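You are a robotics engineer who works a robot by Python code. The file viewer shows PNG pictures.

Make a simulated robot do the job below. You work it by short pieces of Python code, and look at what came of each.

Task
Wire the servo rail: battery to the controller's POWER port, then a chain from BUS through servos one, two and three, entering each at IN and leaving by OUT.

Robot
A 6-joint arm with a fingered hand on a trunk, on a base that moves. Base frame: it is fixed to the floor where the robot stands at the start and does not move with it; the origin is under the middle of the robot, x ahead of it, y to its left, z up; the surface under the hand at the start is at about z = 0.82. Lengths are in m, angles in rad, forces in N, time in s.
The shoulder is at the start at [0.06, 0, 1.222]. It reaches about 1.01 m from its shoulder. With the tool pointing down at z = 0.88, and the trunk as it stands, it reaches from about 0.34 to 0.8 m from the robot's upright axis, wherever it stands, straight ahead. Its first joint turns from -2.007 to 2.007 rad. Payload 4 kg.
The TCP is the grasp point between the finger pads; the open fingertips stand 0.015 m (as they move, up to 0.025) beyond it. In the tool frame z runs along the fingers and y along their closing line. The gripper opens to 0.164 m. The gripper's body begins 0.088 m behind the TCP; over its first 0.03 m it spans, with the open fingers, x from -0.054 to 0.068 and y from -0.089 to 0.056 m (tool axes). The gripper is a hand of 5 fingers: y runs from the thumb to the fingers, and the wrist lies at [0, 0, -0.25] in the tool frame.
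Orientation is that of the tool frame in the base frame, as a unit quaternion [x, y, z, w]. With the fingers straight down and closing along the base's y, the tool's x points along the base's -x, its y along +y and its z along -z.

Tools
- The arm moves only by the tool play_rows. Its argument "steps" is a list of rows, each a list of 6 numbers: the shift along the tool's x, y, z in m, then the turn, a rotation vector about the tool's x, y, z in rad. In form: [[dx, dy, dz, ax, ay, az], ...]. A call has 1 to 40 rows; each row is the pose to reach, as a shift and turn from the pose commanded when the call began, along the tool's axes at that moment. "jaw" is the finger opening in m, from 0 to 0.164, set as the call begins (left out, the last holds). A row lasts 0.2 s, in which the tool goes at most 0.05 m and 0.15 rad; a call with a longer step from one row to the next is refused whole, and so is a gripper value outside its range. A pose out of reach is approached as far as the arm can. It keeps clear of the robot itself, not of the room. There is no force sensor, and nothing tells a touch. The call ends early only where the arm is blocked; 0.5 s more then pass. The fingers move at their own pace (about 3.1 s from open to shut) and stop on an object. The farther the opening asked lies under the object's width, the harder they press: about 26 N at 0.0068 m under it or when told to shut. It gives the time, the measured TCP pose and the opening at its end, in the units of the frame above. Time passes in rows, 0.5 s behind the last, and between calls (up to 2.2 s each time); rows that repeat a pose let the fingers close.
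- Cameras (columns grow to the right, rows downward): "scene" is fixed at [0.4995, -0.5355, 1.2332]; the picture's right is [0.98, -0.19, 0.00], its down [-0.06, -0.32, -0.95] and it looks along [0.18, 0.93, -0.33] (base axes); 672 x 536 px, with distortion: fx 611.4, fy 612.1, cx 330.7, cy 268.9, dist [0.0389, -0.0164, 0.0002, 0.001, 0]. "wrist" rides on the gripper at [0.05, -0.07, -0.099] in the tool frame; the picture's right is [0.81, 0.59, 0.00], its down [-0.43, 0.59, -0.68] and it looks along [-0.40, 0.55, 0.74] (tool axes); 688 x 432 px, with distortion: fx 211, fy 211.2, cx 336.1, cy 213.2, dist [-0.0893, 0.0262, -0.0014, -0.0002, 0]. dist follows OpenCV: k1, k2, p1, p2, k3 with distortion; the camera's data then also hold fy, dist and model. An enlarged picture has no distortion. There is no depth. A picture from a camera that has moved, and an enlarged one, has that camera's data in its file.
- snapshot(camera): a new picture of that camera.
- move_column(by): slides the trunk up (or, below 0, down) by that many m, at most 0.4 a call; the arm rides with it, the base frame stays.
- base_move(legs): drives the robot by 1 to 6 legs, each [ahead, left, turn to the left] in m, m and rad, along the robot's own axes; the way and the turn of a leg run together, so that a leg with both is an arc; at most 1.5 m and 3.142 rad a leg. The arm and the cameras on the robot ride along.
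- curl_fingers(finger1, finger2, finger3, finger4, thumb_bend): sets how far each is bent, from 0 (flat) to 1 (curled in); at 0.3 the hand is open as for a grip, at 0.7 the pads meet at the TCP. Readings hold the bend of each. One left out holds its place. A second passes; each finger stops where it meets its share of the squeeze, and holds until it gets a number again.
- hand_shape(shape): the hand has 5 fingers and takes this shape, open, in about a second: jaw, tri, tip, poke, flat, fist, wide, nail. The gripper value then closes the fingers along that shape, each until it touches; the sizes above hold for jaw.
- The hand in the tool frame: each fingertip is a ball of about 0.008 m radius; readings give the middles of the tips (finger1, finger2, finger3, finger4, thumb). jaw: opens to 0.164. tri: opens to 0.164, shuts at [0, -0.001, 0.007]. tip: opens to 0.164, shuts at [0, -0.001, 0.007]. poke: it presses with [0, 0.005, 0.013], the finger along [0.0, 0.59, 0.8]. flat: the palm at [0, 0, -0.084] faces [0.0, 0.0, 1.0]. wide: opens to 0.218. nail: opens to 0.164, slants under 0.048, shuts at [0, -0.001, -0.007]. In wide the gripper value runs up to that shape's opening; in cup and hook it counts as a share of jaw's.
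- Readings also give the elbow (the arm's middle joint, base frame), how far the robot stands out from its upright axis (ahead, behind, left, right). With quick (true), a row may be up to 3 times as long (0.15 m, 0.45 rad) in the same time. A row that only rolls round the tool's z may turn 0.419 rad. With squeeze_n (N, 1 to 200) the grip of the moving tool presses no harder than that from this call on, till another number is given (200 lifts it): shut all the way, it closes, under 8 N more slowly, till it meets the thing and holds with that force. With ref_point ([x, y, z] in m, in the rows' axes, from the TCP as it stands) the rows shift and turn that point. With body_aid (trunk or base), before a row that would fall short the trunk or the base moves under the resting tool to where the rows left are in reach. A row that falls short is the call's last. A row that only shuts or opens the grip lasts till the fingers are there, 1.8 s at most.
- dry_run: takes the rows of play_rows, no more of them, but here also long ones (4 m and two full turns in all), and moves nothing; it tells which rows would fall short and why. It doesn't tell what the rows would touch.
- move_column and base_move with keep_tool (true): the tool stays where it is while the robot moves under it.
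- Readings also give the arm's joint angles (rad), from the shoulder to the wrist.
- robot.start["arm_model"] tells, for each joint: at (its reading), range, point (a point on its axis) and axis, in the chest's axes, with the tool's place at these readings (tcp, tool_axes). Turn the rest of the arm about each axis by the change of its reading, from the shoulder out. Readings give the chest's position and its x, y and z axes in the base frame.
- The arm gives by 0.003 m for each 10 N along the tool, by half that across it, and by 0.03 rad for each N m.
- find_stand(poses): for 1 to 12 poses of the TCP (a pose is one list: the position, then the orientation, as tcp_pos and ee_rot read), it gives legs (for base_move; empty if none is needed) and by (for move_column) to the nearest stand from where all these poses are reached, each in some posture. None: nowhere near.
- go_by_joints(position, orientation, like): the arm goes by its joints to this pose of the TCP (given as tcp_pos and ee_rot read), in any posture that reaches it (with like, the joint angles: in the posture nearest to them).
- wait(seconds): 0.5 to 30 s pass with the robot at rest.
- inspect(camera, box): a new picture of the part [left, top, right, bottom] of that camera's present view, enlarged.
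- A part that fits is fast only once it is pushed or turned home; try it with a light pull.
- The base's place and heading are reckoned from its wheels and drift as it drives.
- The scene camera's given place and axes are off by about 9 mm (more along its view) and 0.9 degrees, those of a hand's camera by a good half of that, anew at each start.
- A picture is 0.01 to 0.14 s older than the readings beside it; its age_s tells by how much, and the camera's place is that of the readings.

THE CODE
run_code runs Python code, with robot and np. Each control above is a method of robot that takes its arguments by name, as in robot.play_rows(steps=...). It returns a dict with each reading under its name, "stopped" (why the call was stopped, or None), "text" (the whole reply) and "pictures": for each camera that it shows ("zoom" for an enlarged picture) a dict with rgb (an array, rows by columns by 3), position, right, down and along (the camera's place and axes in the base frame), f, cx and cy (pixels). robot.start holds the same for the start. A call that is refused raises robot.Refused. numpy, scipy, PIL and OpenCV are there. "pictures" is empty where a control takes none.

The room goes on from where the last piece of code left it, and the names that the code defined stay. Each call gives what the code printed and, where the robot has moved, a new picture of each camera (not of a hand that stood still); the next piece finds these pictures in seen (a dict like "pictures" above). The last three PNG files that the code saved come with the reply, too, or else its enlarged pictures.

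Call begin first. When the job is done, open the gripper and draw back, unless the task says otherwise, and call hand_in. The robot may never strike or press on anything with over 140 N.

Request:
begin()

```text
The code runs in /workdir/runs/start0.
time_s: 0.0
tcp_pos: [0.4944, 0.1567, 1.1508]
ee_rot: [0.0, 1.0, 0.0, 0.0]
gripper_width: 0.1638
shape: jaw
bend: [0.3, 0.3, 0.3, 0.3, 0.3]
fingertips: [[0.0844, -0.0278, 0.0069], [0.0531, 0.0736, 0.0064], [-0.0531, 0.0729, 0.0069], [-0.0844, -0.0282, 0.0077], [0.0006, -0.0901, 0.0064]]
joint angles: [-0.344, 0.145, 0.0, 1.937, 0.0, 1.059, -1.227]
elbow: [0.1428, 0.0296, 1.5649]
trunk travel left (down, up): [-0.75, 0.24]
robot x, y, heading: [-0.0014, 0.0022, -0.0]
stands out: [0.592, 0.308, 0.308, 0.308]
chest position: [0.0014, 0.0001, 1.2204]
chest axes: [[1.0, 0.0, -0.001], [0.0, 1.0, -0.0013], [0.001, 0.0013, 1.0]]
at 0 s; pictures: scene, wrist
```

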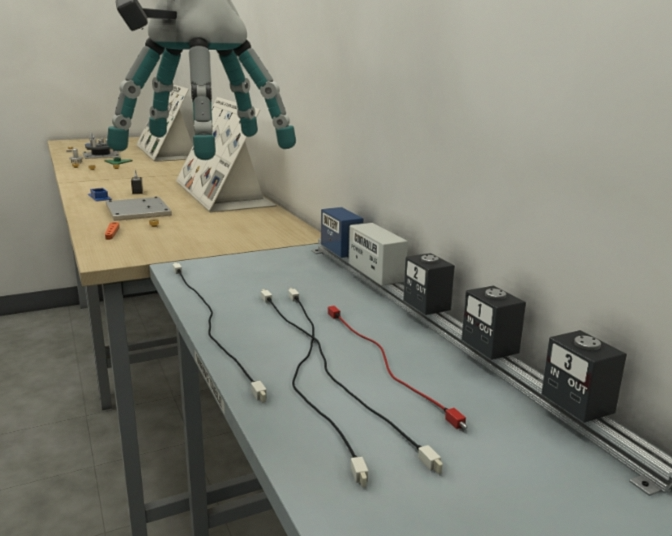

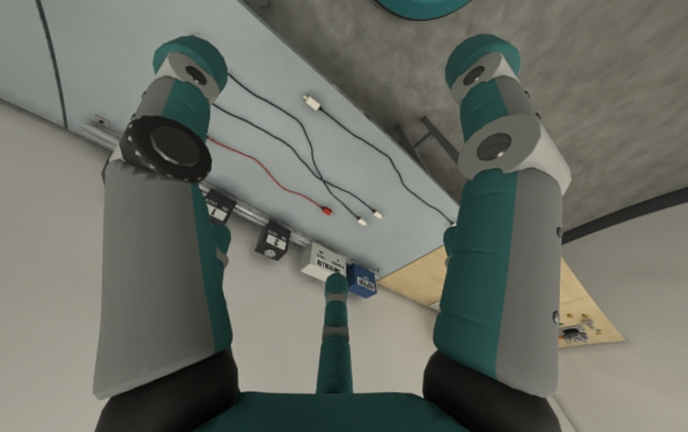

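```python
print({k:v for k,v in robot.start.items() if k not in('pictures','text')})
for c,p in robot.start['pictures'].items():
    print(c,{k:v for k,v in p.items() if k!='rgb'})
from PIL import Image
def zoom(cam,box,name):
    r=robot.inspect(camera=cam,box=box)
    p=r['pictures']['zoom']
    Image.fromarray(p['rgb']).save(name+'.png')
    return p
z1=zoom('scene',[310,190,460,320],'z1')
z2=zoom('scene',[450,270,650,430],'z2')
z3=zoom('scene',[330,380,490,500],'z3')
print({k:v for k,v in z1.items() if k!='rgb'},z1['rgb'].shape)
```

```text
{'stopped': None, 'time_s': 0.0, 'tcp_pos': [0.4944, 0.1567, 1.1508], 'ee_rot': [0.0, 1.0, 0.0, 0.0], 'gripper_width': 0.1638, 'shape': 'jaw', 'bend': [0.3, 0.3, 0.3, 0.3, 0.3], 'fingertips': [[0.0844, -0.0278, 0.0069], [0.0531, 0.0736, 0.0064], [-0.0531, 0.0729, 0.0069], [-0.0844, -0.0282, 0.0077], [0.0006, -0.0901, 0.0064]], 'joint angles': [-0.344, 0.145, 0.0, 1.937, 0.0, 1.059, -1.227], 'elbow': [0.1428, 0.0296, 1.5649], 'trunk travel left (down, up)': [-0.75, 0.24], 'robot x, y, heading': [-0.0014, 0.0022, -0.0], 'stands out': [0.592, 0.308, 0.308, 0.308], 'chest position': [0.0014, 0.0001, 1.2204], 'chest axes': [[1.0, 0.0, -0.001], [0.0, 1.0, -0.0013], [0.001, 0.0013, 1.0]], 'arm_model': {'at': [-0.34418, 0.14451, 0.0, 1.93732, 0.0, 1.05941, -1.22644], 'range': [[-1.95477, 1.95477], [-0.31416, 2.70526], [0.0, 0.0], [0.03491, 2.56563], [-2.86234, 2.86234], [-1.41372, 1.41372], [-3.00197, 3.00197]], 'point': [[0.0589, -0.0015, -0.0996], [0.0588, -0.0016, 0.0004], [0.073, 0.0034, 0.1051], [0.1426, 0.028, 0.344], [0.2668, 0.0726, 0.3149], [0.4926, 0.1537, 0.1807], [0.4927, 0.1538, 0.1107]], 'axis': [[0.001, 0.0013, -1.0], [-0.3374, 0.9413, 0.0009], [0.0, 0.0, 0.0], [-0.3374, 0.9413, 0.0009], [0.8215, 0.295, -0.488], [-0.3374,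 0.9414, 0.001], [0.0011, 0.0014, -1.0]], 'slides': [False, False, False, False, False, False, False], 'tcp': [0.4929, 0.154, -0.0693], 'tool_axes': [[-1.0, 0.0001, -0.0011], [0.0001, 1.0, 0.0014], [0.0011, 0.0014, -1.0]]}}
scene {'position': array([ 0.4995, -0.5355,  1.2332]), 'right': array([ 0.9824, -0.1869,  0.    ]), 'down': array([-0.061 , -0.3204, -0.9453]), 'along': array([ 0.1767,  0.9287, -0.3262]), 'f': 611.4, 'cx': 330.7, 'cy': 268.9, 'fy': 612.1, 'dist': array([ 0.0389, -0.0164,  0.0002,  0.001 ,  0.    ]), 'model': 'radial', 'age_s': 0.04}
wrist {'position': array([0.4453, 0.0893, 1.249 ]), 'right': array([-8.084e-01,  5.885e-01,  1.000e-04]), 'down': array([0.4333, 0.5952, 0.6768]), 'along': array([ 0.3983,  0.5473, -0.7361]), 'f': 211.0, 'cx': 336.1, 'cy': 213.2, 'fy': 211.2, 'dist': array([-0.0893,  0.0262, -0.0014, -0.0002,  0.    ]), 'model': 'radial', 'age_s': 0.033}
{'position': array([ 0.4995, -0.5355,  1.2332]), 'right': array([ 0.9824, -0.1869,  0.    ]), 'down': array([-0.061 , -0.3204, -0.9453]), 'along': array([ 0.1767,  0.9287, -0.3262]), 'f': 2532.0, 'cx': 111.7, 'cy': 326.0, 'age_s': 0.04} (538, 672, 3)
at 0 s; pictures: z1.png, z2.png, z3.png
```

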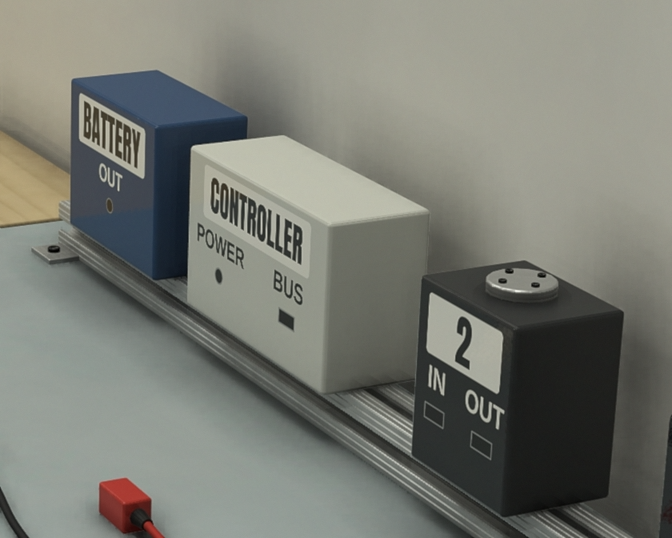

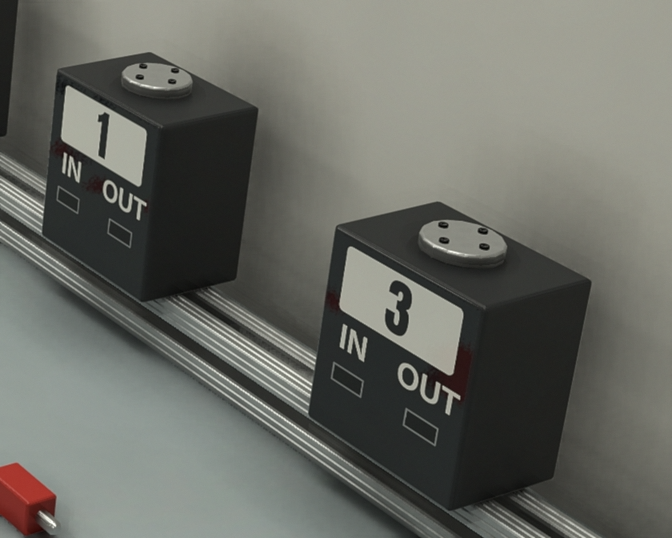

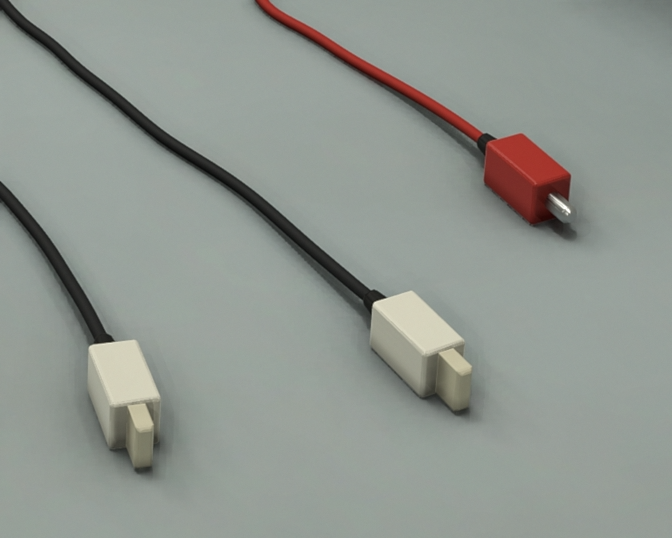

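```python
z1=zoom('scene',[245,270,355,335],'z1')
z2=zoom('scene',[150,245,230,305],'z2')
z3=zoom('scene',[215,355,305,425],'z3')
```

```text
at 0 s; pictures: z1.png, z2.png, z3.png
```

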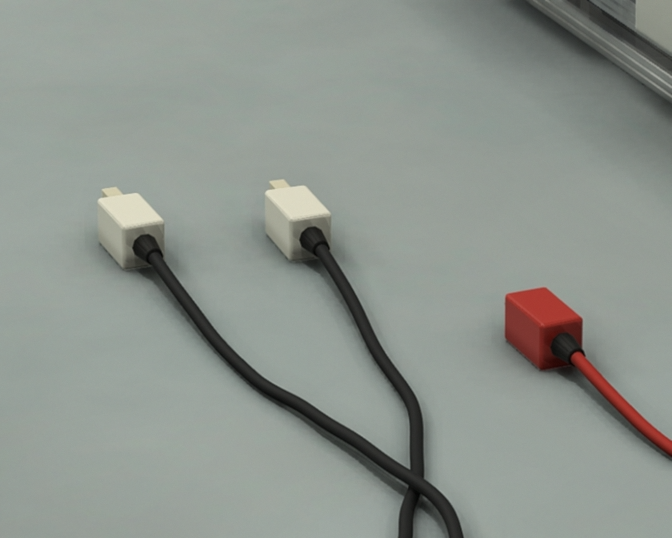

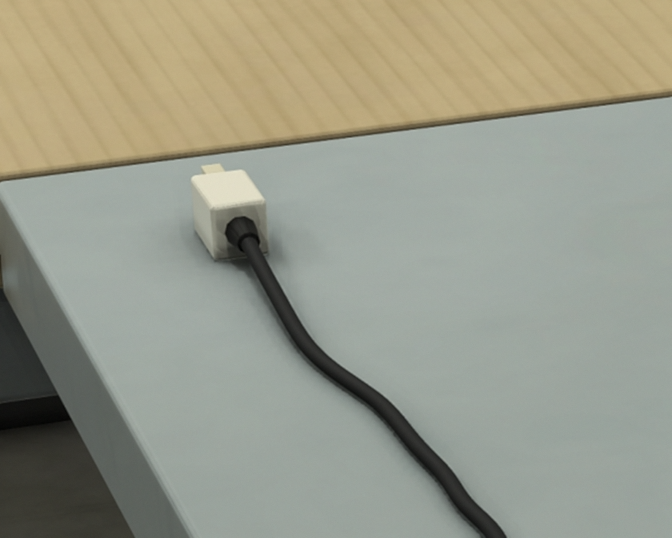

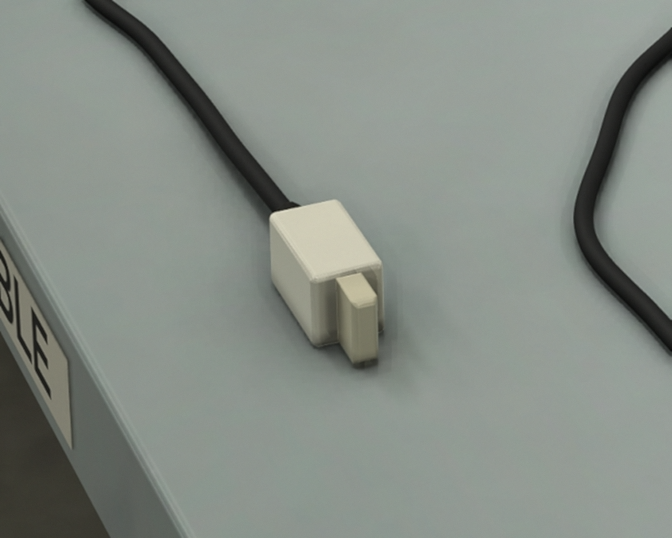

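```python
import cv2
from scipy.spatial.transform import Rotation as Rot
np.set_printoptions(precision=4,suppress=True,linewidth=160)
def ray(p,u,v):
    f=p['f'];fy=p.get('fy',f)
    if p.get('dist') is not None:
        K=np.array([[f,0,p['cx']],[0,fy,p['cy']],[0,0,1.]])
        x,y=cv2.undistortPointsIter(np.array([[[u,v]]],float),K,np.array(p['dist'],float),None,None,(3,100,1e-9))[0,0]
    else:
        x=(u-p['cx'])/f;y=(v-p['cy'])/fy
    d=np.array(p['right'])*x+np.array(p['down'])*y+np.array(p['along'])
    return np.array(p['position'],float),d/np.linalg.norm(d)
def onz(p,u,v,z):
    o,d=ray(p,u,v);return o+d*(z-o[2])/d[2]
def onx(p,u,v,x):
    o,d=ray(p,u,v);return o+d*(x-o[0])/d[0]
def proj(p,P):
    P=np.array(P,float)-p['position']
    c=np.array([P@p['right'],P@p['down'],P@p['along']])
    f=p['f'];fy=p.get('fy',f)
    K=np.array([[f,0,p['cx']],[0,fy,p['cy']],[0,0,1.]])
    d=np.array(p['dist'],float) if p.get('dist') is not None else np.zeros(5)
    return cv2.projectPoints(c[None],np.zeros(3),np.zeros(3),K,d)[0][0,0]
def tri(rs):
    A=np.zeros((3,3));b=np.zeros(3)
    for o,d in rs:
        M=np.eye(3)-np.outer(d,d);A+=M;b+=M@o
    P=np.linalg.solve(A,b)
    return P,[np.linalg.norm((np.eye(3)-np.outer(d,d))@(P-o)) for o,d in rs]
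S=robot.start['pictures']['scene'];W=robot.start['pictures']['wrist']
for n,(u,v) in dict(A_far=(177,268),A_near=(259,390),B_far=(266,295),B_near=(430,458),C_far=(294,294),C_near=(360,469),R_far=(333,313),R_near=(455,417)).items():
    print(n,onz(S,u,v,0.827))
for n,(u,v) in dict(corner=(151,264),edge=(298,535),foot1=(318,250),foot2=(645,484)).items():
    print(n,onz(S,u,v,0.82))
for n,a,b in [('Rfar',(333,313),(327,210)),('Anear',(259,390),(312,102)),('Bfar',(266,295),(378,214)),('Cfar',(294,294),(362,221))]:
    print(n,tri([ray(S,*a),ray(W,*b)]))
z1=zoom('scene',[170,330,260,430],'z1')
z2=zoom('wrist',[190,170,400,310],'z2')
```

```text
A_far [0.4122 0.6852 0.827 ]
A_near [0.5388 0.1673 0.827 ]
B_far [0.5773 0.5006 0.827 ]
B_near [ 0.708  -0.0086  0.827 ]
C_far [0.6278 0.496  0.827 ]
C_near [ 0.63   -0.0129  0.827 ]
R_far [0.6808 0.3968 0.827 ]
R_near [0.7641 0.0612 0.827 ]
corner [0.3557 0.7432 0.82  ]
edge [ 0.5546 -0.0852  0.82  ]
foot1 [0.7196 0.7757 0.82  ]
foot2 [ 0.9124 -0.0787  0.82  ]
Rfar (array([0.6771, 0.3697, 0.8398]), [np.float64(0.0018339341939370697), np.float64(0.0018339341939373165)])
Anear (array([0.5398, 0.1479, 0.8388]), [np.float64(0.0021524622692043454), np.float64(0.0021524622692045002)])
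Bfar (array([0.5753, 0.4559, 0.8451]), [np.float64(0.0014844736678898342), np.float64(0.0014844736678896126)])
Cfar (array([0.6235, 0.4543, 0.8439]), [np.float64(0.001090927762605321), np.float64(0.0010909277626054653)])
at 0 s; pictures: z1.png, z2.png
```

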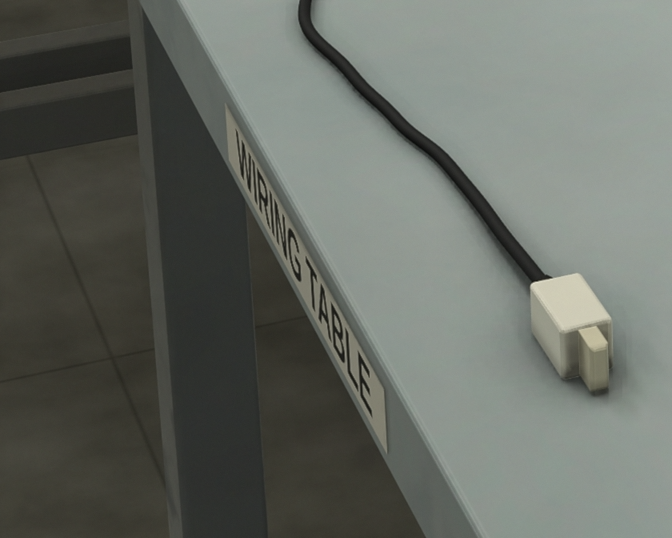

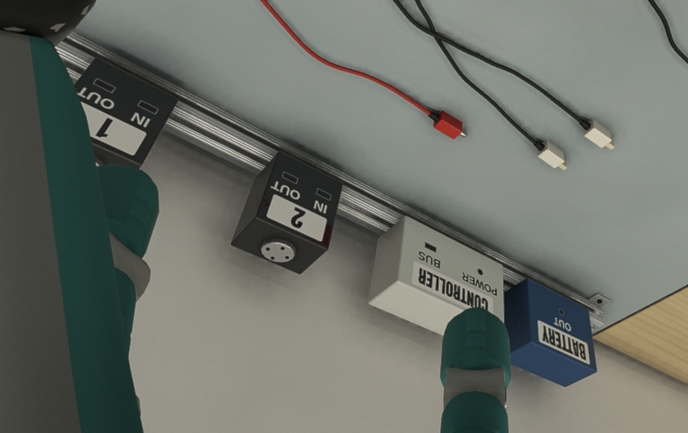

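```python
last={}
def upd(r):
    global last
    last=r
    if r.get('stopped'): print('STOPPED:',r['stopped'])
    return r
def pose(r=None):
    r=r or last
    return np.array(r['tcp_pos'],float),Rot.from_quat(r['ee_rot'])
def brief(r=None):
    r=r or last
    print('t',r['time_s'],'tcp',r['tcp_pos'],'q',r['ee_rot'],'w',r['gripper_width'],'J',r['joint angles'])
r=upd(robot.base_move(legs=[[0.075,0.203,np.radians(13.3)]]))
print(r['text'])
```

```text
time_s: 2.1
tcp_pos: [0.4914, 0.4805, 1.1515]
ee_rot: [-0.118, 0.993, -0.002, -0.002]
gripper_width: 0.1638
shape: jaw
bend: [0.3, 0.3, 0.3, 0.3, 0.3]
fingertips: [[0.0844, -0.0278, 0.0069], [0.0531, 0.0736, 0.0064], [-0.0531, 0.0729, 0.0069], [-0.0844, -0.0282, 0.0077], [0.0006, -0.0901, 0.0064]]
joint angles: [-0.346, 0.147, 0.0, 1.936, -0.002, 1.061, -1.223]
elbow: [0.1831, 0.2738, 1.5632]
trunk travel left (down, up): [-0.75, 0.24]
robot x, y, heading: [0.0491, 0.211, 0.237]
stands out: [0.592, 0.351, 0.308, 0.317]
chest position: [0.0495, 0.211, 1.2214]
chest axes: [[0.9719, 0.2354, -0.0011], [-0.2354, 0.9719, -0.0017], [0.0007, 0.0019, 1.0]]
at 2 s; pictures: scene, wrist
```

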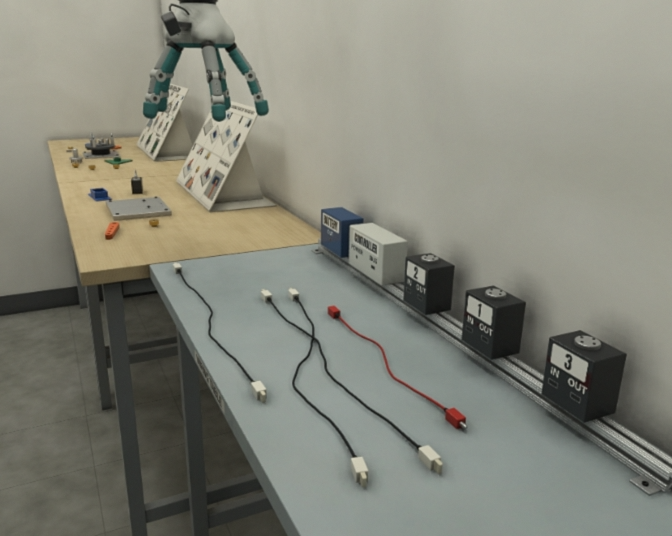

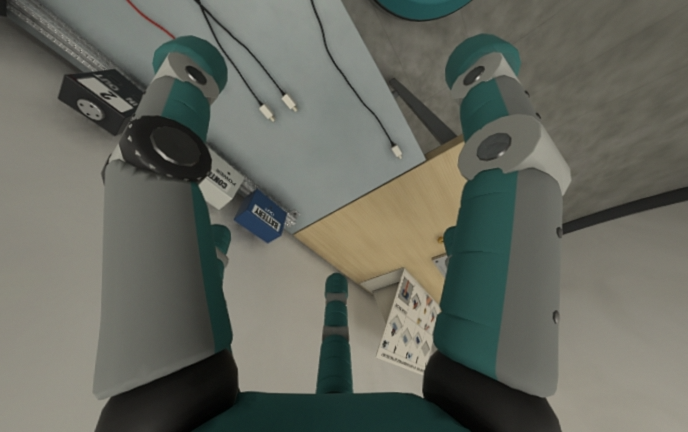

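```python
TH=0.237
Rt=Rot.from_euler('z',TH)   # table frame -> base frame (n,t,z)
def B(p): return Rt.apply(np.array(p,float))
def T(p): return Rt.inv().apply(np.array(p,float))
R0=Rot.from_quat([0,1,0,0])
def ori(yaw=0,pitch=0,roll=0):
    # yaw about z (deg, rel. table); pitch>0: fingers lean toward the heading (tool -x); roll about the heading
    return Rt*Rot.from_euler('z',yaw,degrees=True)*Rot.from_euler('x',roll,degrees=True)*Rot.from_euler('y',-pitch,degrees=True)*R0
def rows_to(p0,r0,wps,step=0.04,astep=0.13):
    rows=[];pa,ra=p0,r0
    for pb,rb in wps:
        dv=(ra.inv()*rb).as_rotvec()
        n=max(1,int(np.ceil(max(np.linalg.norm(pb-pa)/step,np.linalg.norm(dv)/astep))))
        for i in range(1,n+1):
            p=pa+(pb-pa)*i/n; r=ra*Rot.from_rotvec(dv*i/n)
            rows.append([*map(float,r0.inv().apply(p-p0)),*map(float,(r0.inv()*r).as_rotvec())])
        pa,ra=pb,rb
    return rows
def go(p,r=None,step=0.04,astep=0.13,hold=0,**kw):
    p0,r0=pose()
    if r is None: r=r0
    p=np.array(p,float)
    rows=rows_to(p0,r0,[(p,r)],step,astep)
    while len(rows)+hold>40:
        res=upd(robot.play_rows(steps=rows[:30],**kw))
        if res['stopped']: return res
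        p0,r0=pose(); rows=rows_to(p0,r0,[(p,r)],step,astep)
    res=upd(robot.play_rows(steps=rows+[rows[-1]]*hold,**kw))
    p1,r1=pose()
    e=p1-p; ea=(r.inv()*r1).magnitude()
    if np.linalg.norm(e)>0.003 or ea>0.02: print('  off by',T(e),round(ea,3))
    return res
def dry(p,r):
    p0,r0=pose()
    rows=rows_to(p0,r0,[(np.array(p,float),r)],0.2,0.5)
    return robot.dry_run(steps=rows)['text']
print(T(pose()[0]))
go(B([0.62,0.05,1.05]),ori())
brief()
for s in ['tip','nail','tri']:
    r=upd(robot.hand_shape(shape=s)); print(s,r['fingertips'],r['bend'],r['gripper_width'])
    r=upd(robot.play_rows(steps=[[0]*6]*3,jaw=0.03)); 
    r=upd(robot.wait(seconds=2));print(s,r['fingertips'],r['bend'],r['gripper_width'])
    u,v=proj(S,pose()[0]+[0,0,0.06])
    zoom('scene',[int(u-110),int(v-90),int(u+110),int(v+86)],'z_'+s)
```

```text
[0.5905 0.3517 1.1515]
t 4.8 tcp [0.5905, 0.1927, 1.0487] q [-0.12, 0.993, 0.0, 0.001] w 0.1638 J [0.302, 0.346, 0.0, 1.958, 0.003, 0.834, -1.876]
tip [[0.1078, -0.0349, -0.007], [0.0531, 0.0736, 0.0064], [-0.0531, 0.0729, 0.0069], [-0.1077, -0.0345, -0.0069], [0.0006, -0.0901, 0.0064]] [0.11, 0.3, 0.3, 0.11, 0.22] 0.1638
tip [[0.111, -0.0364, -0.0096], [0.0127, 0.0183, 0.0068], [-0.0123, 0.0185, 0.006], [-0.1112, -0.0365, -0.0094], [-0.0001, -0.0235, 0.0072]] [0.0, 0.63, 0.63, 0.0, 0.63] 0.0291
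nail [[0.111, -0.0364, -0.0096], [0.0508, 0.0711, 0.0079], [-0.0511, 0.0715, 0.0069], [-0.1112, -0.0365, -0.0094], [0.0, -0.0882, 0.0068]] [0.0, 0.31, 0.31, 0.0, 0.32] 0.156
nail [[0.1112, -0.0364, -0.0095], [0.0129, 0.0188, -0.0072], [-0.013, 0.0191, -0.008], [-0.1111, -0.0362, -0.0093], [-0.0002, -0.0224, -0.0073]] [0.0, 0.69, 0.69, 0.0, 0.57] 0.0303
tri [[0.1127, -0.0362, -0.0108], [0.0498, 0.0701, 0.008], [-0.0513, 0.0702, 0.0075], [-0.1123, -0.0356, -0.0094], [-0.0007, -0.0896, 0.007]] [0.0, 0.32, 0.32, 0.0, 0.32] 0.1583
tri [[0.113, -0.037, -0.0112], [0.0123, 0.0184, 0.0076], [-0.0124, 0.0177, 0.0076], [-0.1129, -0.0368, -0.0111], [0.0005, -0.0226, 0.0067]] [0.0, 0.63, 0.63, 0.0, 0.62] 0.0301
at 24 s; pictures: scene, wrist, z_tip.png, z_nail.png, z_tri.png
```

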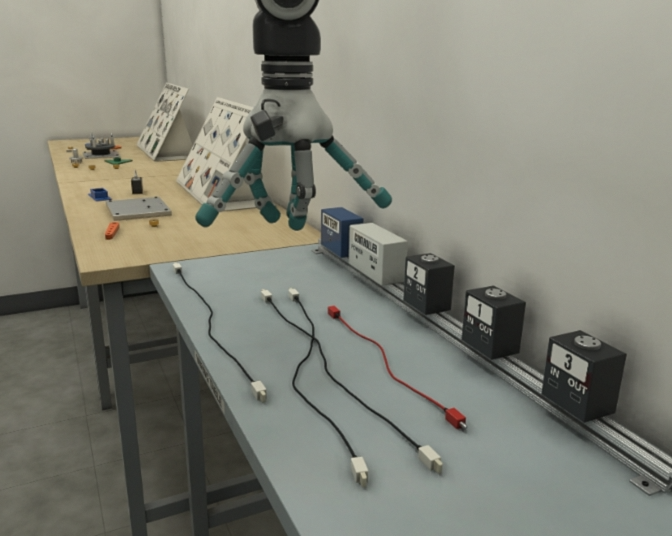

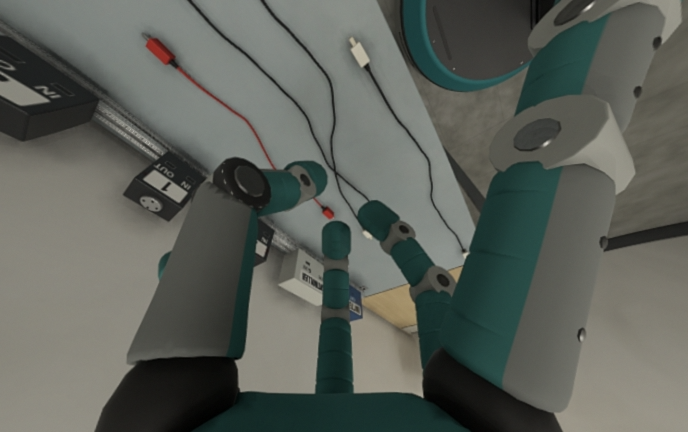

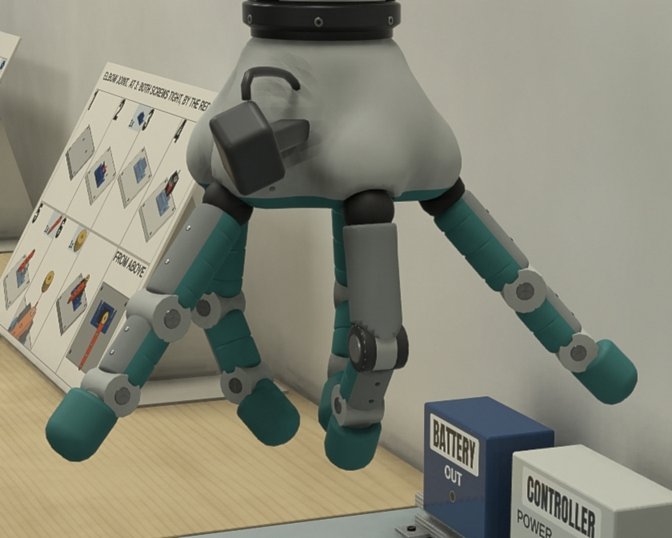

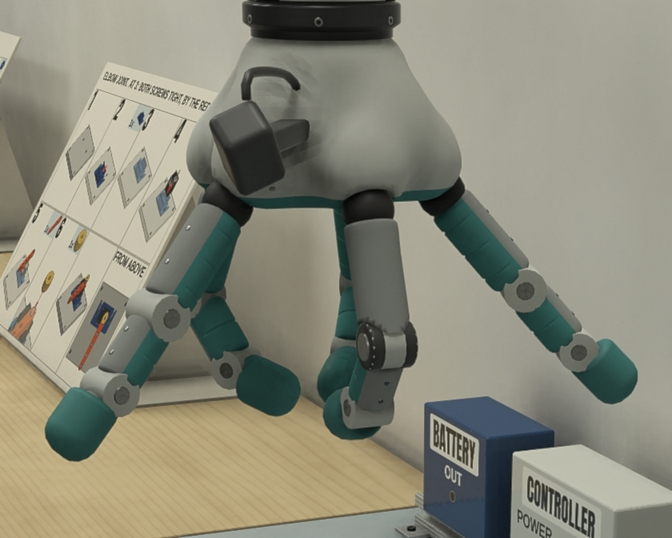

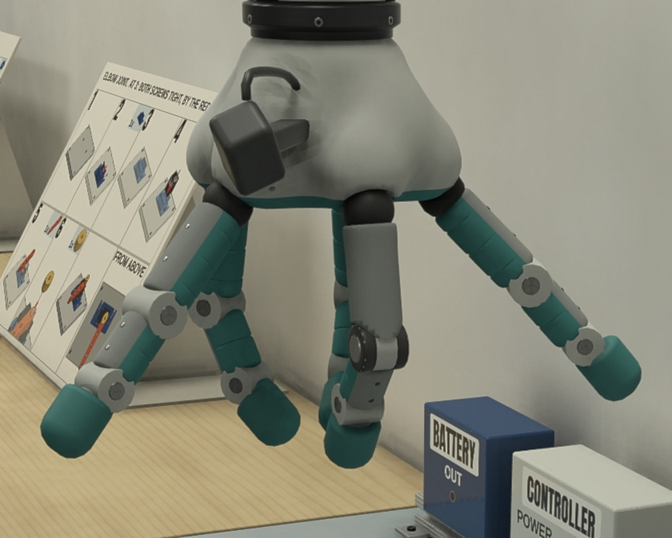

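```python
import time
t0=time.time()
r=upd(robot.hand_shape(shape='tri'))
for b in [0.0,0.2,0.4,0.5,0.6,0.7,0.8,0.9,1.0]:
    r=upd(robot.curl_fingers(finger4=b)); print(b,r['fingertips'][3],r['bend'])
r=upd(robot.curl_fingers(finger1=1.0)); print(r['fingertips'],r['bend'])
r=upd(robot.wait(seconds=1)); print(r['fingertips'],r['bend'])
u,v=proj(S,pose()[0]+[0,0,0.06])
zoom('scene',[int(u-110),int(v-90),int(u+110),int(v+86)],'z1')
r=upd(robot.curl_fingers(finger2=0.63,finger3=0.63,thumb_bend=0.63)); print(r['fingertips'],r['bend'])
zoom('scene',[int(u-110),int(v-90),int(u+110),int(v+86)],'z2')
print(time.time()-t0)
```

```text
0.0 [-0.1111, -0.0356, -0.01] [0.0, 0.45, 0.45, 0.05, 0.45]
0.2 [-0.0963, -0.0321, 0.0011] [0.0, 0.45, 0.45, 0.2, 0.45]
0.4 [-0.0721, -0.0228, 0.0062] [0.0, 0.45, 0.45, 0.37, 0.45]
0.5 [-0.0469, -0.0145, 0.0068] [0.0, 0.45, 0.45, 0.5, 0.42]
0.6 [-0.0304, -0.0095, 0.0075] [0.0, 0.45, 0.45, 0.59, 0.44]
0.7 [-0.01, -0.0031, 0.0071] [0.0, 0.45, 0.45, 0.69, 0.45]
0.8 [0.0079, 0.0031, -0.0079] [0.0, 0.45, 0.45, 0.8, 0.45]
0.9 [0.0167, 0.0048, -0.0243] [0.0, 0.45, 0.45, 0.89, 0.45]
1.0 [0.02, 0.008, -0.0448] [0.0, 0.45, 0.45, 0.99, 0.45]
[[0.0743, -0.0244, 0.0129], [0.0354, 0.0475, 0.0069], [-0.0347, 0.0483, 0.0062], [0.0199, 0.0068, -0.047], [-0.0006, -0.0585, 0.0061]] [0.34, 0.45, 0.45, 1.0, 0.45]
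[[0.0264, -0.0078, 0.0127], [0.0354, 0.0475, 0.0069], [-0.0347, 0.0483, 0.0062], [0.0199, 0.0068, -0.047], [-0.0006, -0.0585, 0.0061]] [0.58, 0.45, 0.45, 1.0, 0.45]
[[-0.0149, 0.0052, -0.0152], [0.0164, 0.022, 0.0082], [-0.0156, 0.0213, 0.0077], [0.02, 0.0068, -0.0478], [0.0003, -0.0223, 0.0064]] [0.84, 0.61, 0.61, 1.0, 0.63]
17.453425645828247
at 38 s; pictures: scene, wrist, z1.png, z2.png
```

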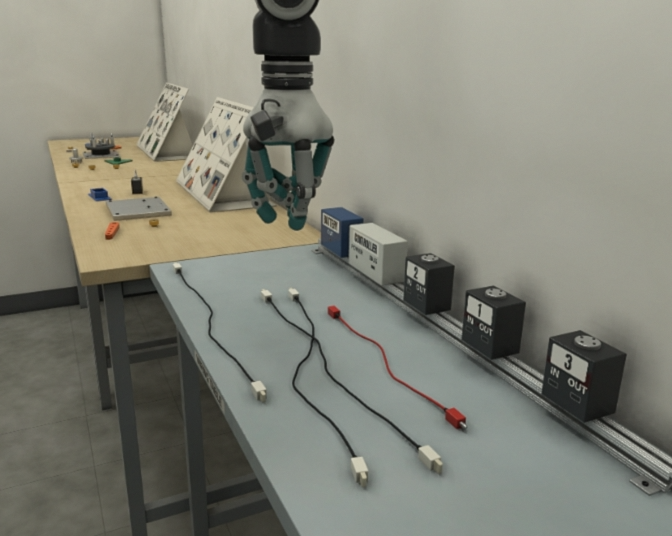

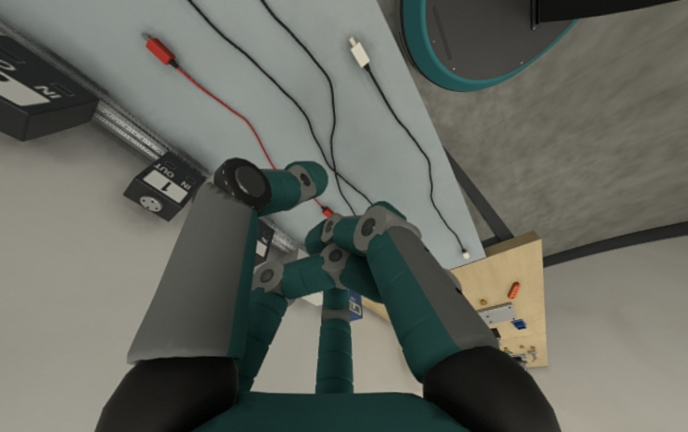

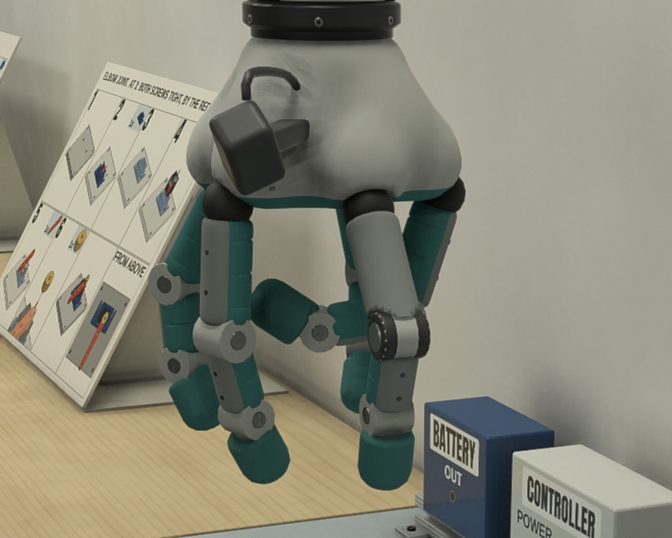

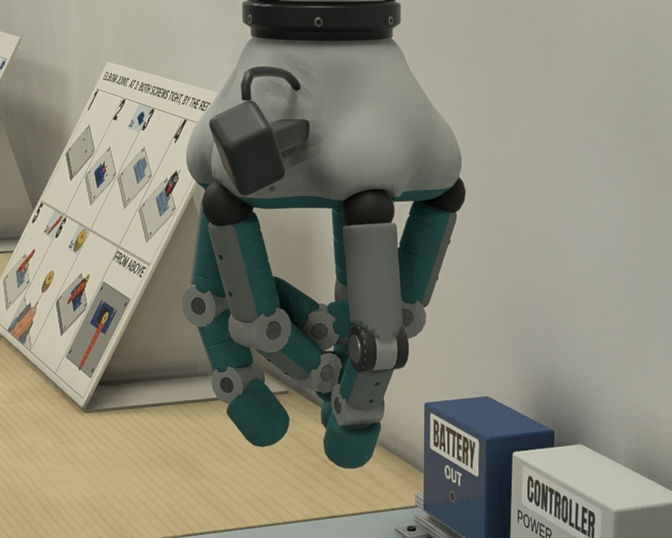

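```python
r=upd(robot.hand_shape(shape='tip'))
def snap(cam='wrist'):
    r=robot.snapshot(camera=cam); return r['pictures'][cam]
def zat(cam,P,half=57,name=None,base=None):
    p=base or snap(cam)
    u,v=proj(p,P)
    H,Wd=p['rgb'].shape[:2]
    hv=half*H/Wd
    u=min(max(u,half),Wd-half);v=min(max(v,hv),H-hv)
    r=robot.inspect(camera=cam,box=[int(round(u-half)),int(round(v-hv)),int(round(u+half)),int(round(v+hv))])
    z=r['pictures']['zoom']
    z['tcp']=pose(r) if 'tcp_pos' in r else pose()
    if name: Image.fromarray(z['rgb']).save(name+'.png')
    return z
go(B([0.70,0.12,1.02]),ori(yaw=-54),hold=2)
brief()
w=snap()
z=zoom('wrist',[236,150,436,276],'z1')
print(z['f'],z['cx'],z['cy'],z['position'],z['right'],z['along'],w['position'],w['along'])
```

```text
t 41.1 tcp [0.6536, 0.2791, 1.02] q [0.346, 0.938, -0.001, -0.001] w 0.1643 J [0.134, 0.541, 0.0, 1.737, -0.002, 0.866, -0.761]
705.8 344.1 216.6 [0.5697 0.2599 1.1192] [-0.2346  0.9721 -0.0021] [ 0.6568  0.1568 -0.7376] [0.5697 0.2599 1.1192] [ 0.6568  0.1568 -0.7376]
at 41 s; pictures: scene, wrist, z1.png
```

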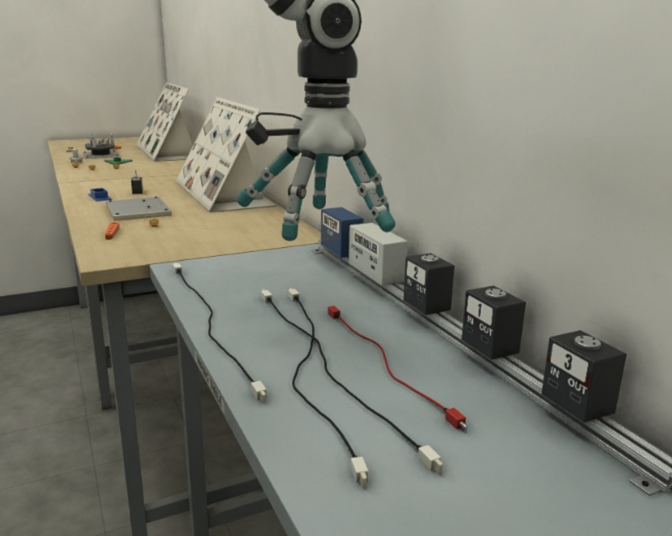

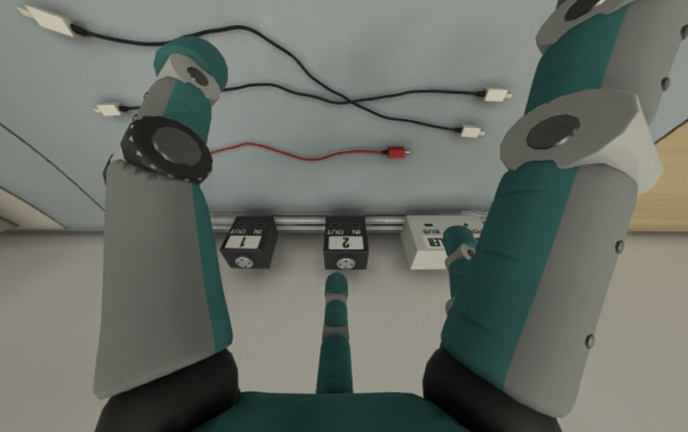

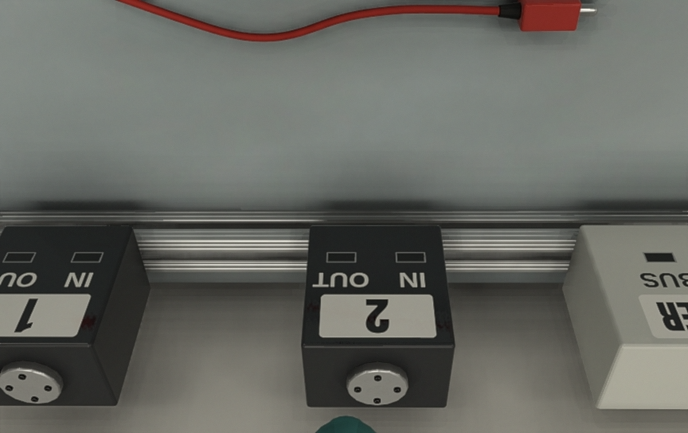

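```python
print('wall',T(onz(z,230,283,0.82)),'railfront',T(onz(z,230,211,0.82)))
Sz=zoom('scene',[310,190,460,320],'zz')
for n,a,b in [('2IN',(434,415),(410,257)),('2OUT',(481,445),(341,257)),('BUS',(286,319),(660,257)),('horn',(522,280),(377,387)),('topL',(423,277),(453,345)),('topR',(513,330),(303,346)),('botR',(503,515),(311,226))]:
    P,e=tri([ray(Sz,*a),ray(z,*b)]);print(n,T(P),np.round(e,4))
```

```text
wall [0.9455 0.0463 0.82  ] railfront [0.8845 0.053  0.82  ]
2IN [0.8565 0.1503 0.8801] [0.0026 0.0026]
2OUT [0.8571 0.1171 0.8795] [0.0027 0.0027]
BUS [0.8542 0.269  0.8826] [0.0022 0.0022]
horn [0.8815 0.1332 0.937 ] [0.0021 0.0021]
topL [0.8574 0.1651 0.932 ] [0.0022 0.0022]
topR [0.8578 0.101  0.9312] [0.0031 0.0031]
botR [0.8584 0.1018 0.8563] [0.0026 0.0026]
at 41 s; pictures: zz.png
```

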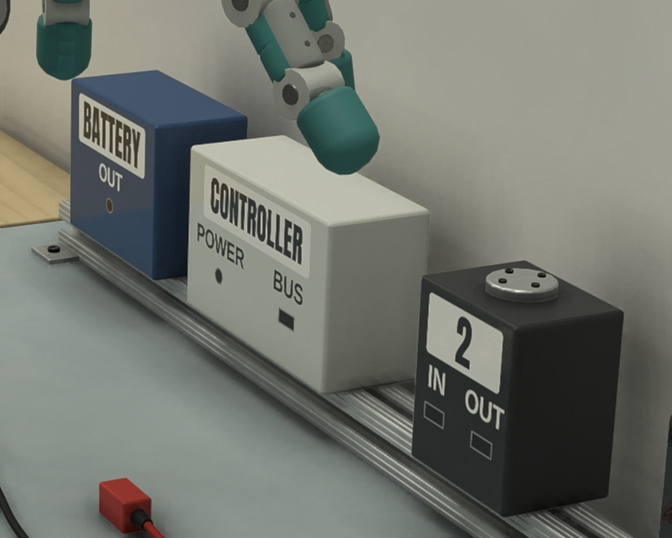

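```python
r=upd(robot.hand_shape(shape='jaw'))
CP=np.array([0.05,-0.07,-0.099]); 
Rw0=Rot.from_quat(robot.start['ee_rot'])
CA=Rw0.inv().apply(W['along']);CRt=Rw0.inv().apply(W['right']);CD=Rw0.inv().apply(W['down'])
print(CA,CRt,CD)
def look_pose(Pt,az,el_extra,dist,spin=0,off=(0,0)):
    # camera heading az (deg rel. n), tool leaned el_extra about the camera's right; spin about the optical axis
    r=Rt*Rot.from_euler('z',az,degrees=True)*Rot.from_euler('y',-el_extra,degrees=True)*Rt.inv()*ori(yaw=-53.95)
    r=r*Rot.from_rotvec(CA*np.radians(spin))
    d=CA+off[0]*CRt+off[1]*CD; d/=np.linalg.norm(d)
    p=B(Pt)-r.apply(d*dist+CP)
    return p,r
def clear(p,r):
    tips=np.array(last['fingertips'])
    P=np.array([T(p+r.apply(x)) for x in list(tips)+[CP]])
    ok=True
    for q in P:
        if q[0]>0.91 or q[2]<0.865 or (q[0]>0.83 and q[2]<0.965): ok=False
    return ok
P2=[0.865,0.133,0.89]
cands=[(0,0,0.30,0),(0,20,0.27,0),(35,10,0.28,0),(-35,10,0.28,0),(55,0,0.32,0),(-55,0,0.32,0),(0,-20,0.34,0),(0,10,0.32,35),(0,10,0.32,-35),(0,15,0.42,0)]
for c in cands:
    p,r=look_pose(P2,c[0],c[1],c[2],c[3],off=(0,-0.1)); print(c,T(p),clear(p,r),dry(p,r)[:150].replace('\n',' '))
```

```text
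[-0.3983  0.5473  0.7361] [ 0.8084  0.5885 -0.0001] [-0.4333  0.5952 -0.6768]
(0, 0, 0.3, 0) [0.7709 0.1338 1.0309] True every row is in reach fingertips at the last pose, as now bent (base frame): [[0.634, 0.346, 1.026], [0.725, 0.401, 1.026], [0.806, 0.333, 1.026], [0.
(0, 20, 0.27, 0) [0.7535 0.1338 0.9739] True every row is in reach fingertips at the last pose, as now bent (base frame): [[0.624, 0.344, 0.944], [0.708, 0.397, 0.979], [0.786, 0.328, 1.0], [0.74
(35, 10, 0.28, 0) [0.7806 0.0748 0.9988] True every row is in reach fingertips at the last pose, as now bent (base frame): [[0.654, 0.239, 0.981], [0.696, 0.334, 0.998], [0.801, 0.324, 1.009], [0.
(-35, 10, 0.28, 0) [0.7815 0.1924 0.9988] True every row is in reach fingertips at the last pose, as now bent (base frame): [[0.668, 0.447, 0.981], [0.772, 0.44, 0.999], [0.798, 0.338, 1.01], [0.71
(55, 0, 0.32, 0) [0.8035 0.0465 1.0469] True every row is in reach fingertips at the last pose, as now bent (base frame): [[0.694, 0.186, 1.041], [0.701, 0.291, 1.042], [0.803, 0.318, 1.042], [0.
(-55, 0, 0.32, 0) [0.8048 0.2203 1.0469] True every row is in reach fingertips at the last pose, as now bent (base frame): [[0.711, 0.492, 1.042], [0.808, 0.449, 1.042], [0.798, 0.344, 1.042], [0.
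(0, -20, 0.34, 0) [0.8132 0.1337 1.0929] True would fall short: row 1 (row 1: joint 5 at its end (1 is at the shoulder); short by 0.045 m and 0.122 rad; no clear posture reaches the last pose from
(0, 10, 0.32, 35) [0.7305 0.1175 1.0224] True every row is in reach fingertips at the last pose, as now bent (base frame): [[0.62, 0.351, 1.037], [0.722, 0.359, 1.059], [0.772, 0.271, 1.024], [0.6
(0, 10, 0.32, -35) [0.7299 0.1498 1.0217] True every row is in reach fingertips at the last pose, as now bent (base frame): [[0.591, 0.308, 0.988], [0.653, 0.393, 0.98], [0.747, 0.371, 1.024], [0.7
(0, 15, 0.42, 0) [0.6432 0.1337 1.0759] True every row is in reach fingertips at the last pose, as now bent (base frame): [[0.514, 0.318, 1.052], [0.601, 0.371, 1.078], [0.68, 0.302, 1.094], [0.6
at 42 s; pictures: scene, wrist
```

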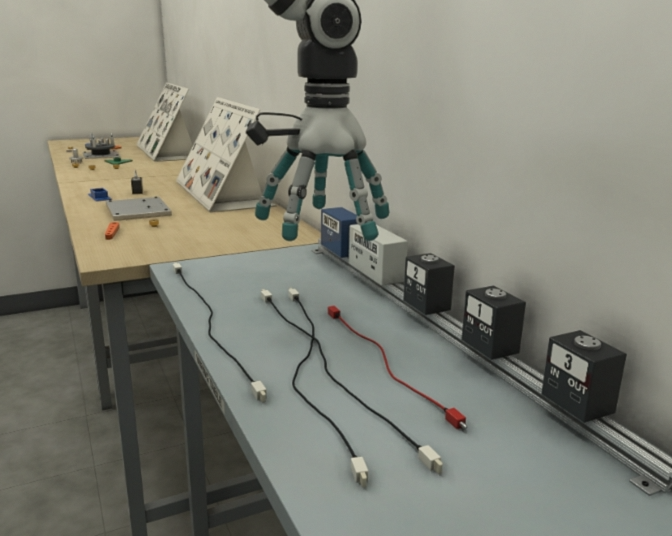

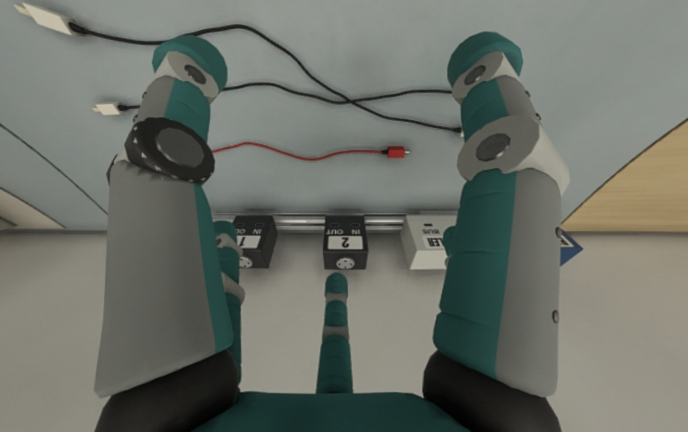

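```python
cmd=list(pose()); LOG=[]
def sync():
    global cmd; cmd=list(pose())
def path(wps,step=0.04,astep=0.13,hold=1,quiet=False,**kw):
    global cmd
    wps=[(np.array(p,float),r) for p,r in wps]
    p0,r0=cmd
    rows=rows_to(p0,r0,wps,step,astep); rows+= [rows[-1]]*hold
    ab=[(p0+r0.apply(x[:3]),r0*Rot.from_rotvec(x[3:])) for x in rows]
    while ab:
        ch,ab=ab[:40],ab[40:]
        p0,r0=cmd
        st=[[*map(float,r0.inv().apply(p-p0)),*map(float,(r0.inv()*r).as_rotvec())] for p,r in ch]
        res=upd(robot.play_rows(steps=st,**kw))
        cmd=[ch[-1][0],ch[-1][1]]
        p1,r1=pose(); e=T(p1-cmd[0]); ea=Rt.inv().apply((r1*cmd[1].inv()).as_rotvec())
        if res['stopped'] or np.linalg.norm(e)>0.012 or np.linalg.norm(ea)>0.06:
            print('!! short',e,ea,res['text'][:600]); sync(); raise RuntimeError('short')
    LOG.append((e,ea))
    if not quiet: print('  at',T(p1),'err mm',np.round(e*1000,1),'deg',np.round(np.degrees(ea),2),'w',res['gripper_width'])
    return res
def mv(p,r=None,**kw):
    return path([(p,cmd[1] if r is None else r)],**kw)
def mt(pt,r=None,**kw): return mv(B(pt),r,**kw)
def rel(d,**kw): return mv(cmd[0]+B(d),**kw)
views=[]
for c in [cands[i] for i in (0,1,2,4,7,9,8,3,5)]:
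    p,r=look_pose(P2,c[0],c[1],c[2],c[3],off=(0,-0.1)); mv(p,r,hold=3)
    w=snap(); z=zat('wrist',B(P2),half=70,base=w); z['cmd']=tuple(cmd); z['wide']=w; z['J']=last['joint angles']; views.append(z)
    print('    cam-from-tcp',(pose()[1].inv().apply(z['position']-pose()[0])-CP)*1000)
def mosaic(ims,cols,name,scale=1):
    ims=[cv2.resize(i,None,fx=scale,fy=scale,interpolation=cv2.INTER_AREA) for i in ims]
    h=max(i.shape[0] for i in ims);w=max(i.shape[1] for i in ims)
    rows=(len(ims)+cols-1)//cols
    M=np.zeros((rows*h,cols*w,3),np.uint8)
    for k,i in enumerate(ims): M[k//cols*h:k//cols*h+i.shape[0],k%cols*w:k%cols*w+i.shape[1]]=i
    Image.fromarray(M).save(name+'.png')
mosaic([v['rgb'] for v in views],3,'m',0.6)
```

```text
at [0.7719 0.1325 1.0331] err mm [ 0.9 -1.3  2.2] deg [ 0.13 -0.22 -0.49] w 0.1643
    cam-from-tcp [1.3444 0.0745 0.2635]
  at [0.7544 0.1351 0.9763] err mm [0.9 1.4 2.4] deg [ 0.21 -0.07 -0.25] w 0.1643
    cam-from-tcp [0.8359 0.0656 0.3403]
  at [0.7811 0.0752 0.9993] err mm [0.5 0.4 0.5] deg [ 0.3   0.12 -0.36] w 0.1643
    cam-from-tcp [ 1.5853  0.7033 -1.3431]
  at [0.8028 0.0469 1.0467] err mm [-0.8  0.4 -0.2] deg [ 0.32 -0.27 -0.15] w 0.1643
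    cam-from-tcp [ 0.1829  0.3727 -0.119 ]
  at [0.7286 0.1179 1.0237] err mm [-1.9  0.5  1.3] deg [ 0.06  0.06 -0.05] w 0.1643
    cam-from-tcp [1.8379 3.9261 0.5116]
  at [0.6442 0.1331 1.0778] err mm [ 0.9 -0.7  1.9] deg [ 0.1   0.02 -0.21] w 0.1643
    cam-from-tcp [ 0.7838  1.3171 -0.0402]
  at [0.7309 0.1523 1.024 ] err mm [0.9 2.5 2.3] deg [ 0.37 -0.44  0.09] w 0.1643
    cam-from-tcp [ 0.4683  1.8224 -1.0912]
  at [0.7817 0.1916 0.9998] err mm [ 0.3 -0.8  1. ] deg [ 0.27 -0.2  -0.25] w 0.1643
    cam-from-tcp [ 1.1004  0.9988 -0.126 ]
  at [0.8049 0.2206 1.0499] err mm [0.1 0.3 3. ] deg [ 0.01 -0.26 -0.22] w 0.1643
    cam-from-tcp [ 1.0724 -0.6935  1.5871]
at 59 s; pictures: scene, wrist, m.png
```

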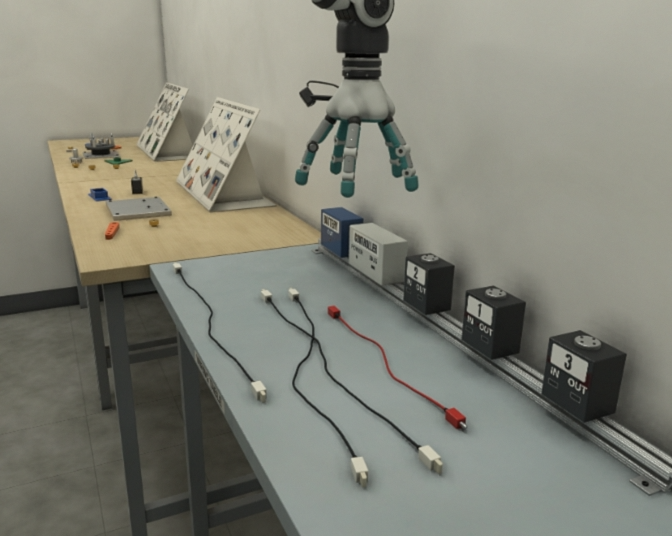

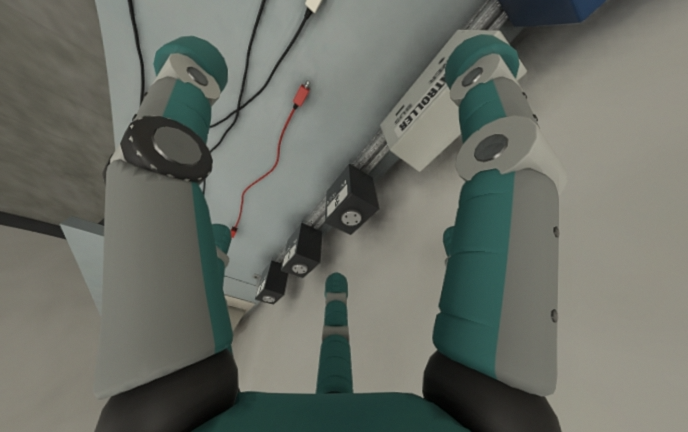

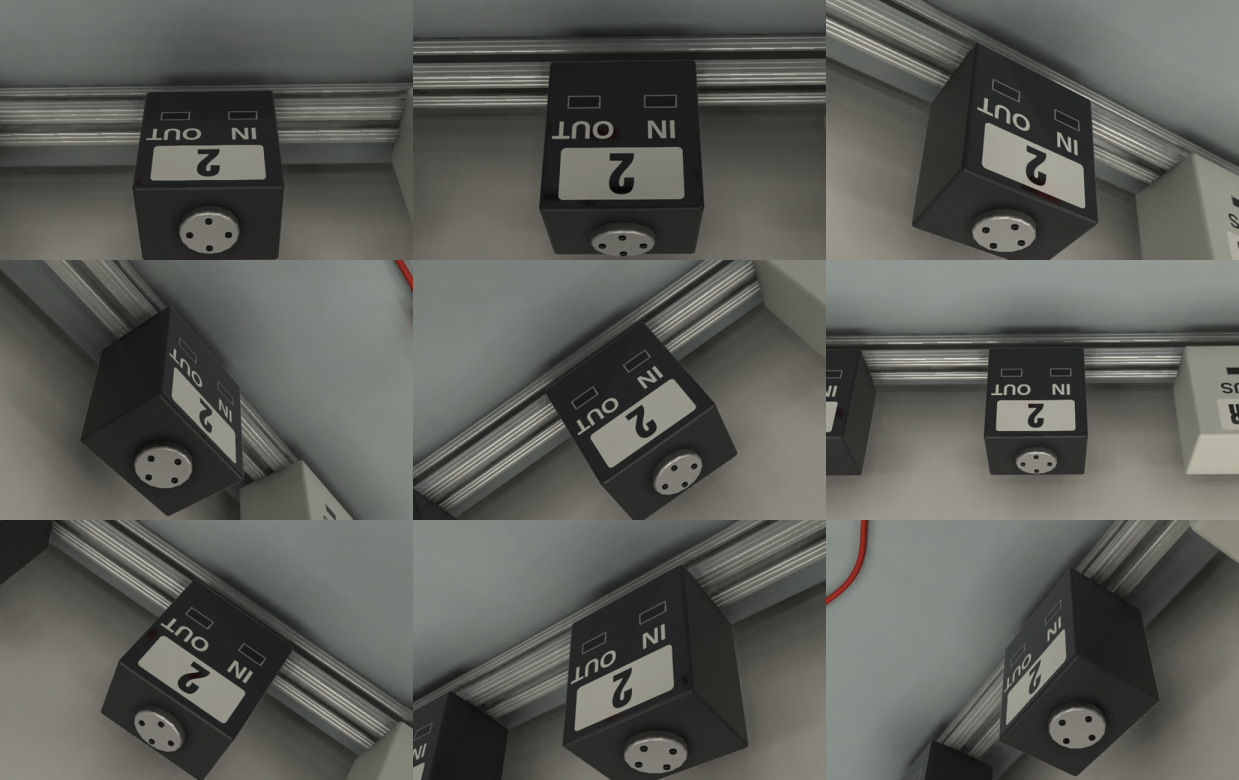

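```python
def projN(p,P):
    P=np.atleast_2d(P)-p['position']
    c=np.stack([P@p['right'],P@p['down'],P@p['along']],1)
    x=c[:,0]/c[:,2];y=c[:,1]/c[:,2]
    if p.get('dist') is not None:
        k1,k2,p1,p2,k3=p['dist'];r2=x*x+y*y;g=1+k1*r2+k2*r2*r2+k3*r2**3
        x,y=x*g+2*p1*x*y+p2*(r2+2*x*x),y*g+p1*(r2+2*y*y)+2*p2*x*y
    return np.stack([x*p['f']+p['cx'],y*p.get('fy',p['f'])+p['cy']],1)
def ortho(p,O,U,V,w,h,res):
    # image pixel (i,j) -> table-frame point O+U*(i-w/2)*res+V*(j-h/2)*res
    i,j=np.meshgrid(np.arange(w),np.arange(h))
    P=np.array(O)+(i.reshape(-1,1)-w/2)*res*np.array(U)+(j.reshape(-1,1)-h/2)*res*np.array(V)
    uv=projN(p,Rt.apply(P)).astype(np.float32)
    return cv2.remap(p['rgb'],uv[:,0].reshape(h,w),uv[:,1].reshape(h,w),cv2.INTER_CUBIC)
def front(p,O,w=400,h=400,res=0.00025): return ortho(p,O,[0,-1,0],[0,0,-1],w,h,res)
def top(p,O,w=400,h=400,res=0.00025): return ortho(p,O,[0,-1,0],[-1,0,0],w,h,res)
rs=[ray(views[0],404,192),ray(views[1],412,168),ray(views[2],402,200),ray(views[7],399,155)]
print(T(tri(rs)[0]),tri(rs)[1])
Pin=T(tri(rs)[0]); O2=Pin+[0,-0.017,0.015]
fr=[front(v,O2) for v in views]
mosaic(fr,3,'m',0.8)
```

```text
[0.8646 0.1511 0.8751] [np.float64(0.001016264420916387), np.float64(0.001277932327404628), np.float64(0.0014027026750104104), np.float64(0.0014571496233252493)]
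at 59 s; pictures: m.png
```

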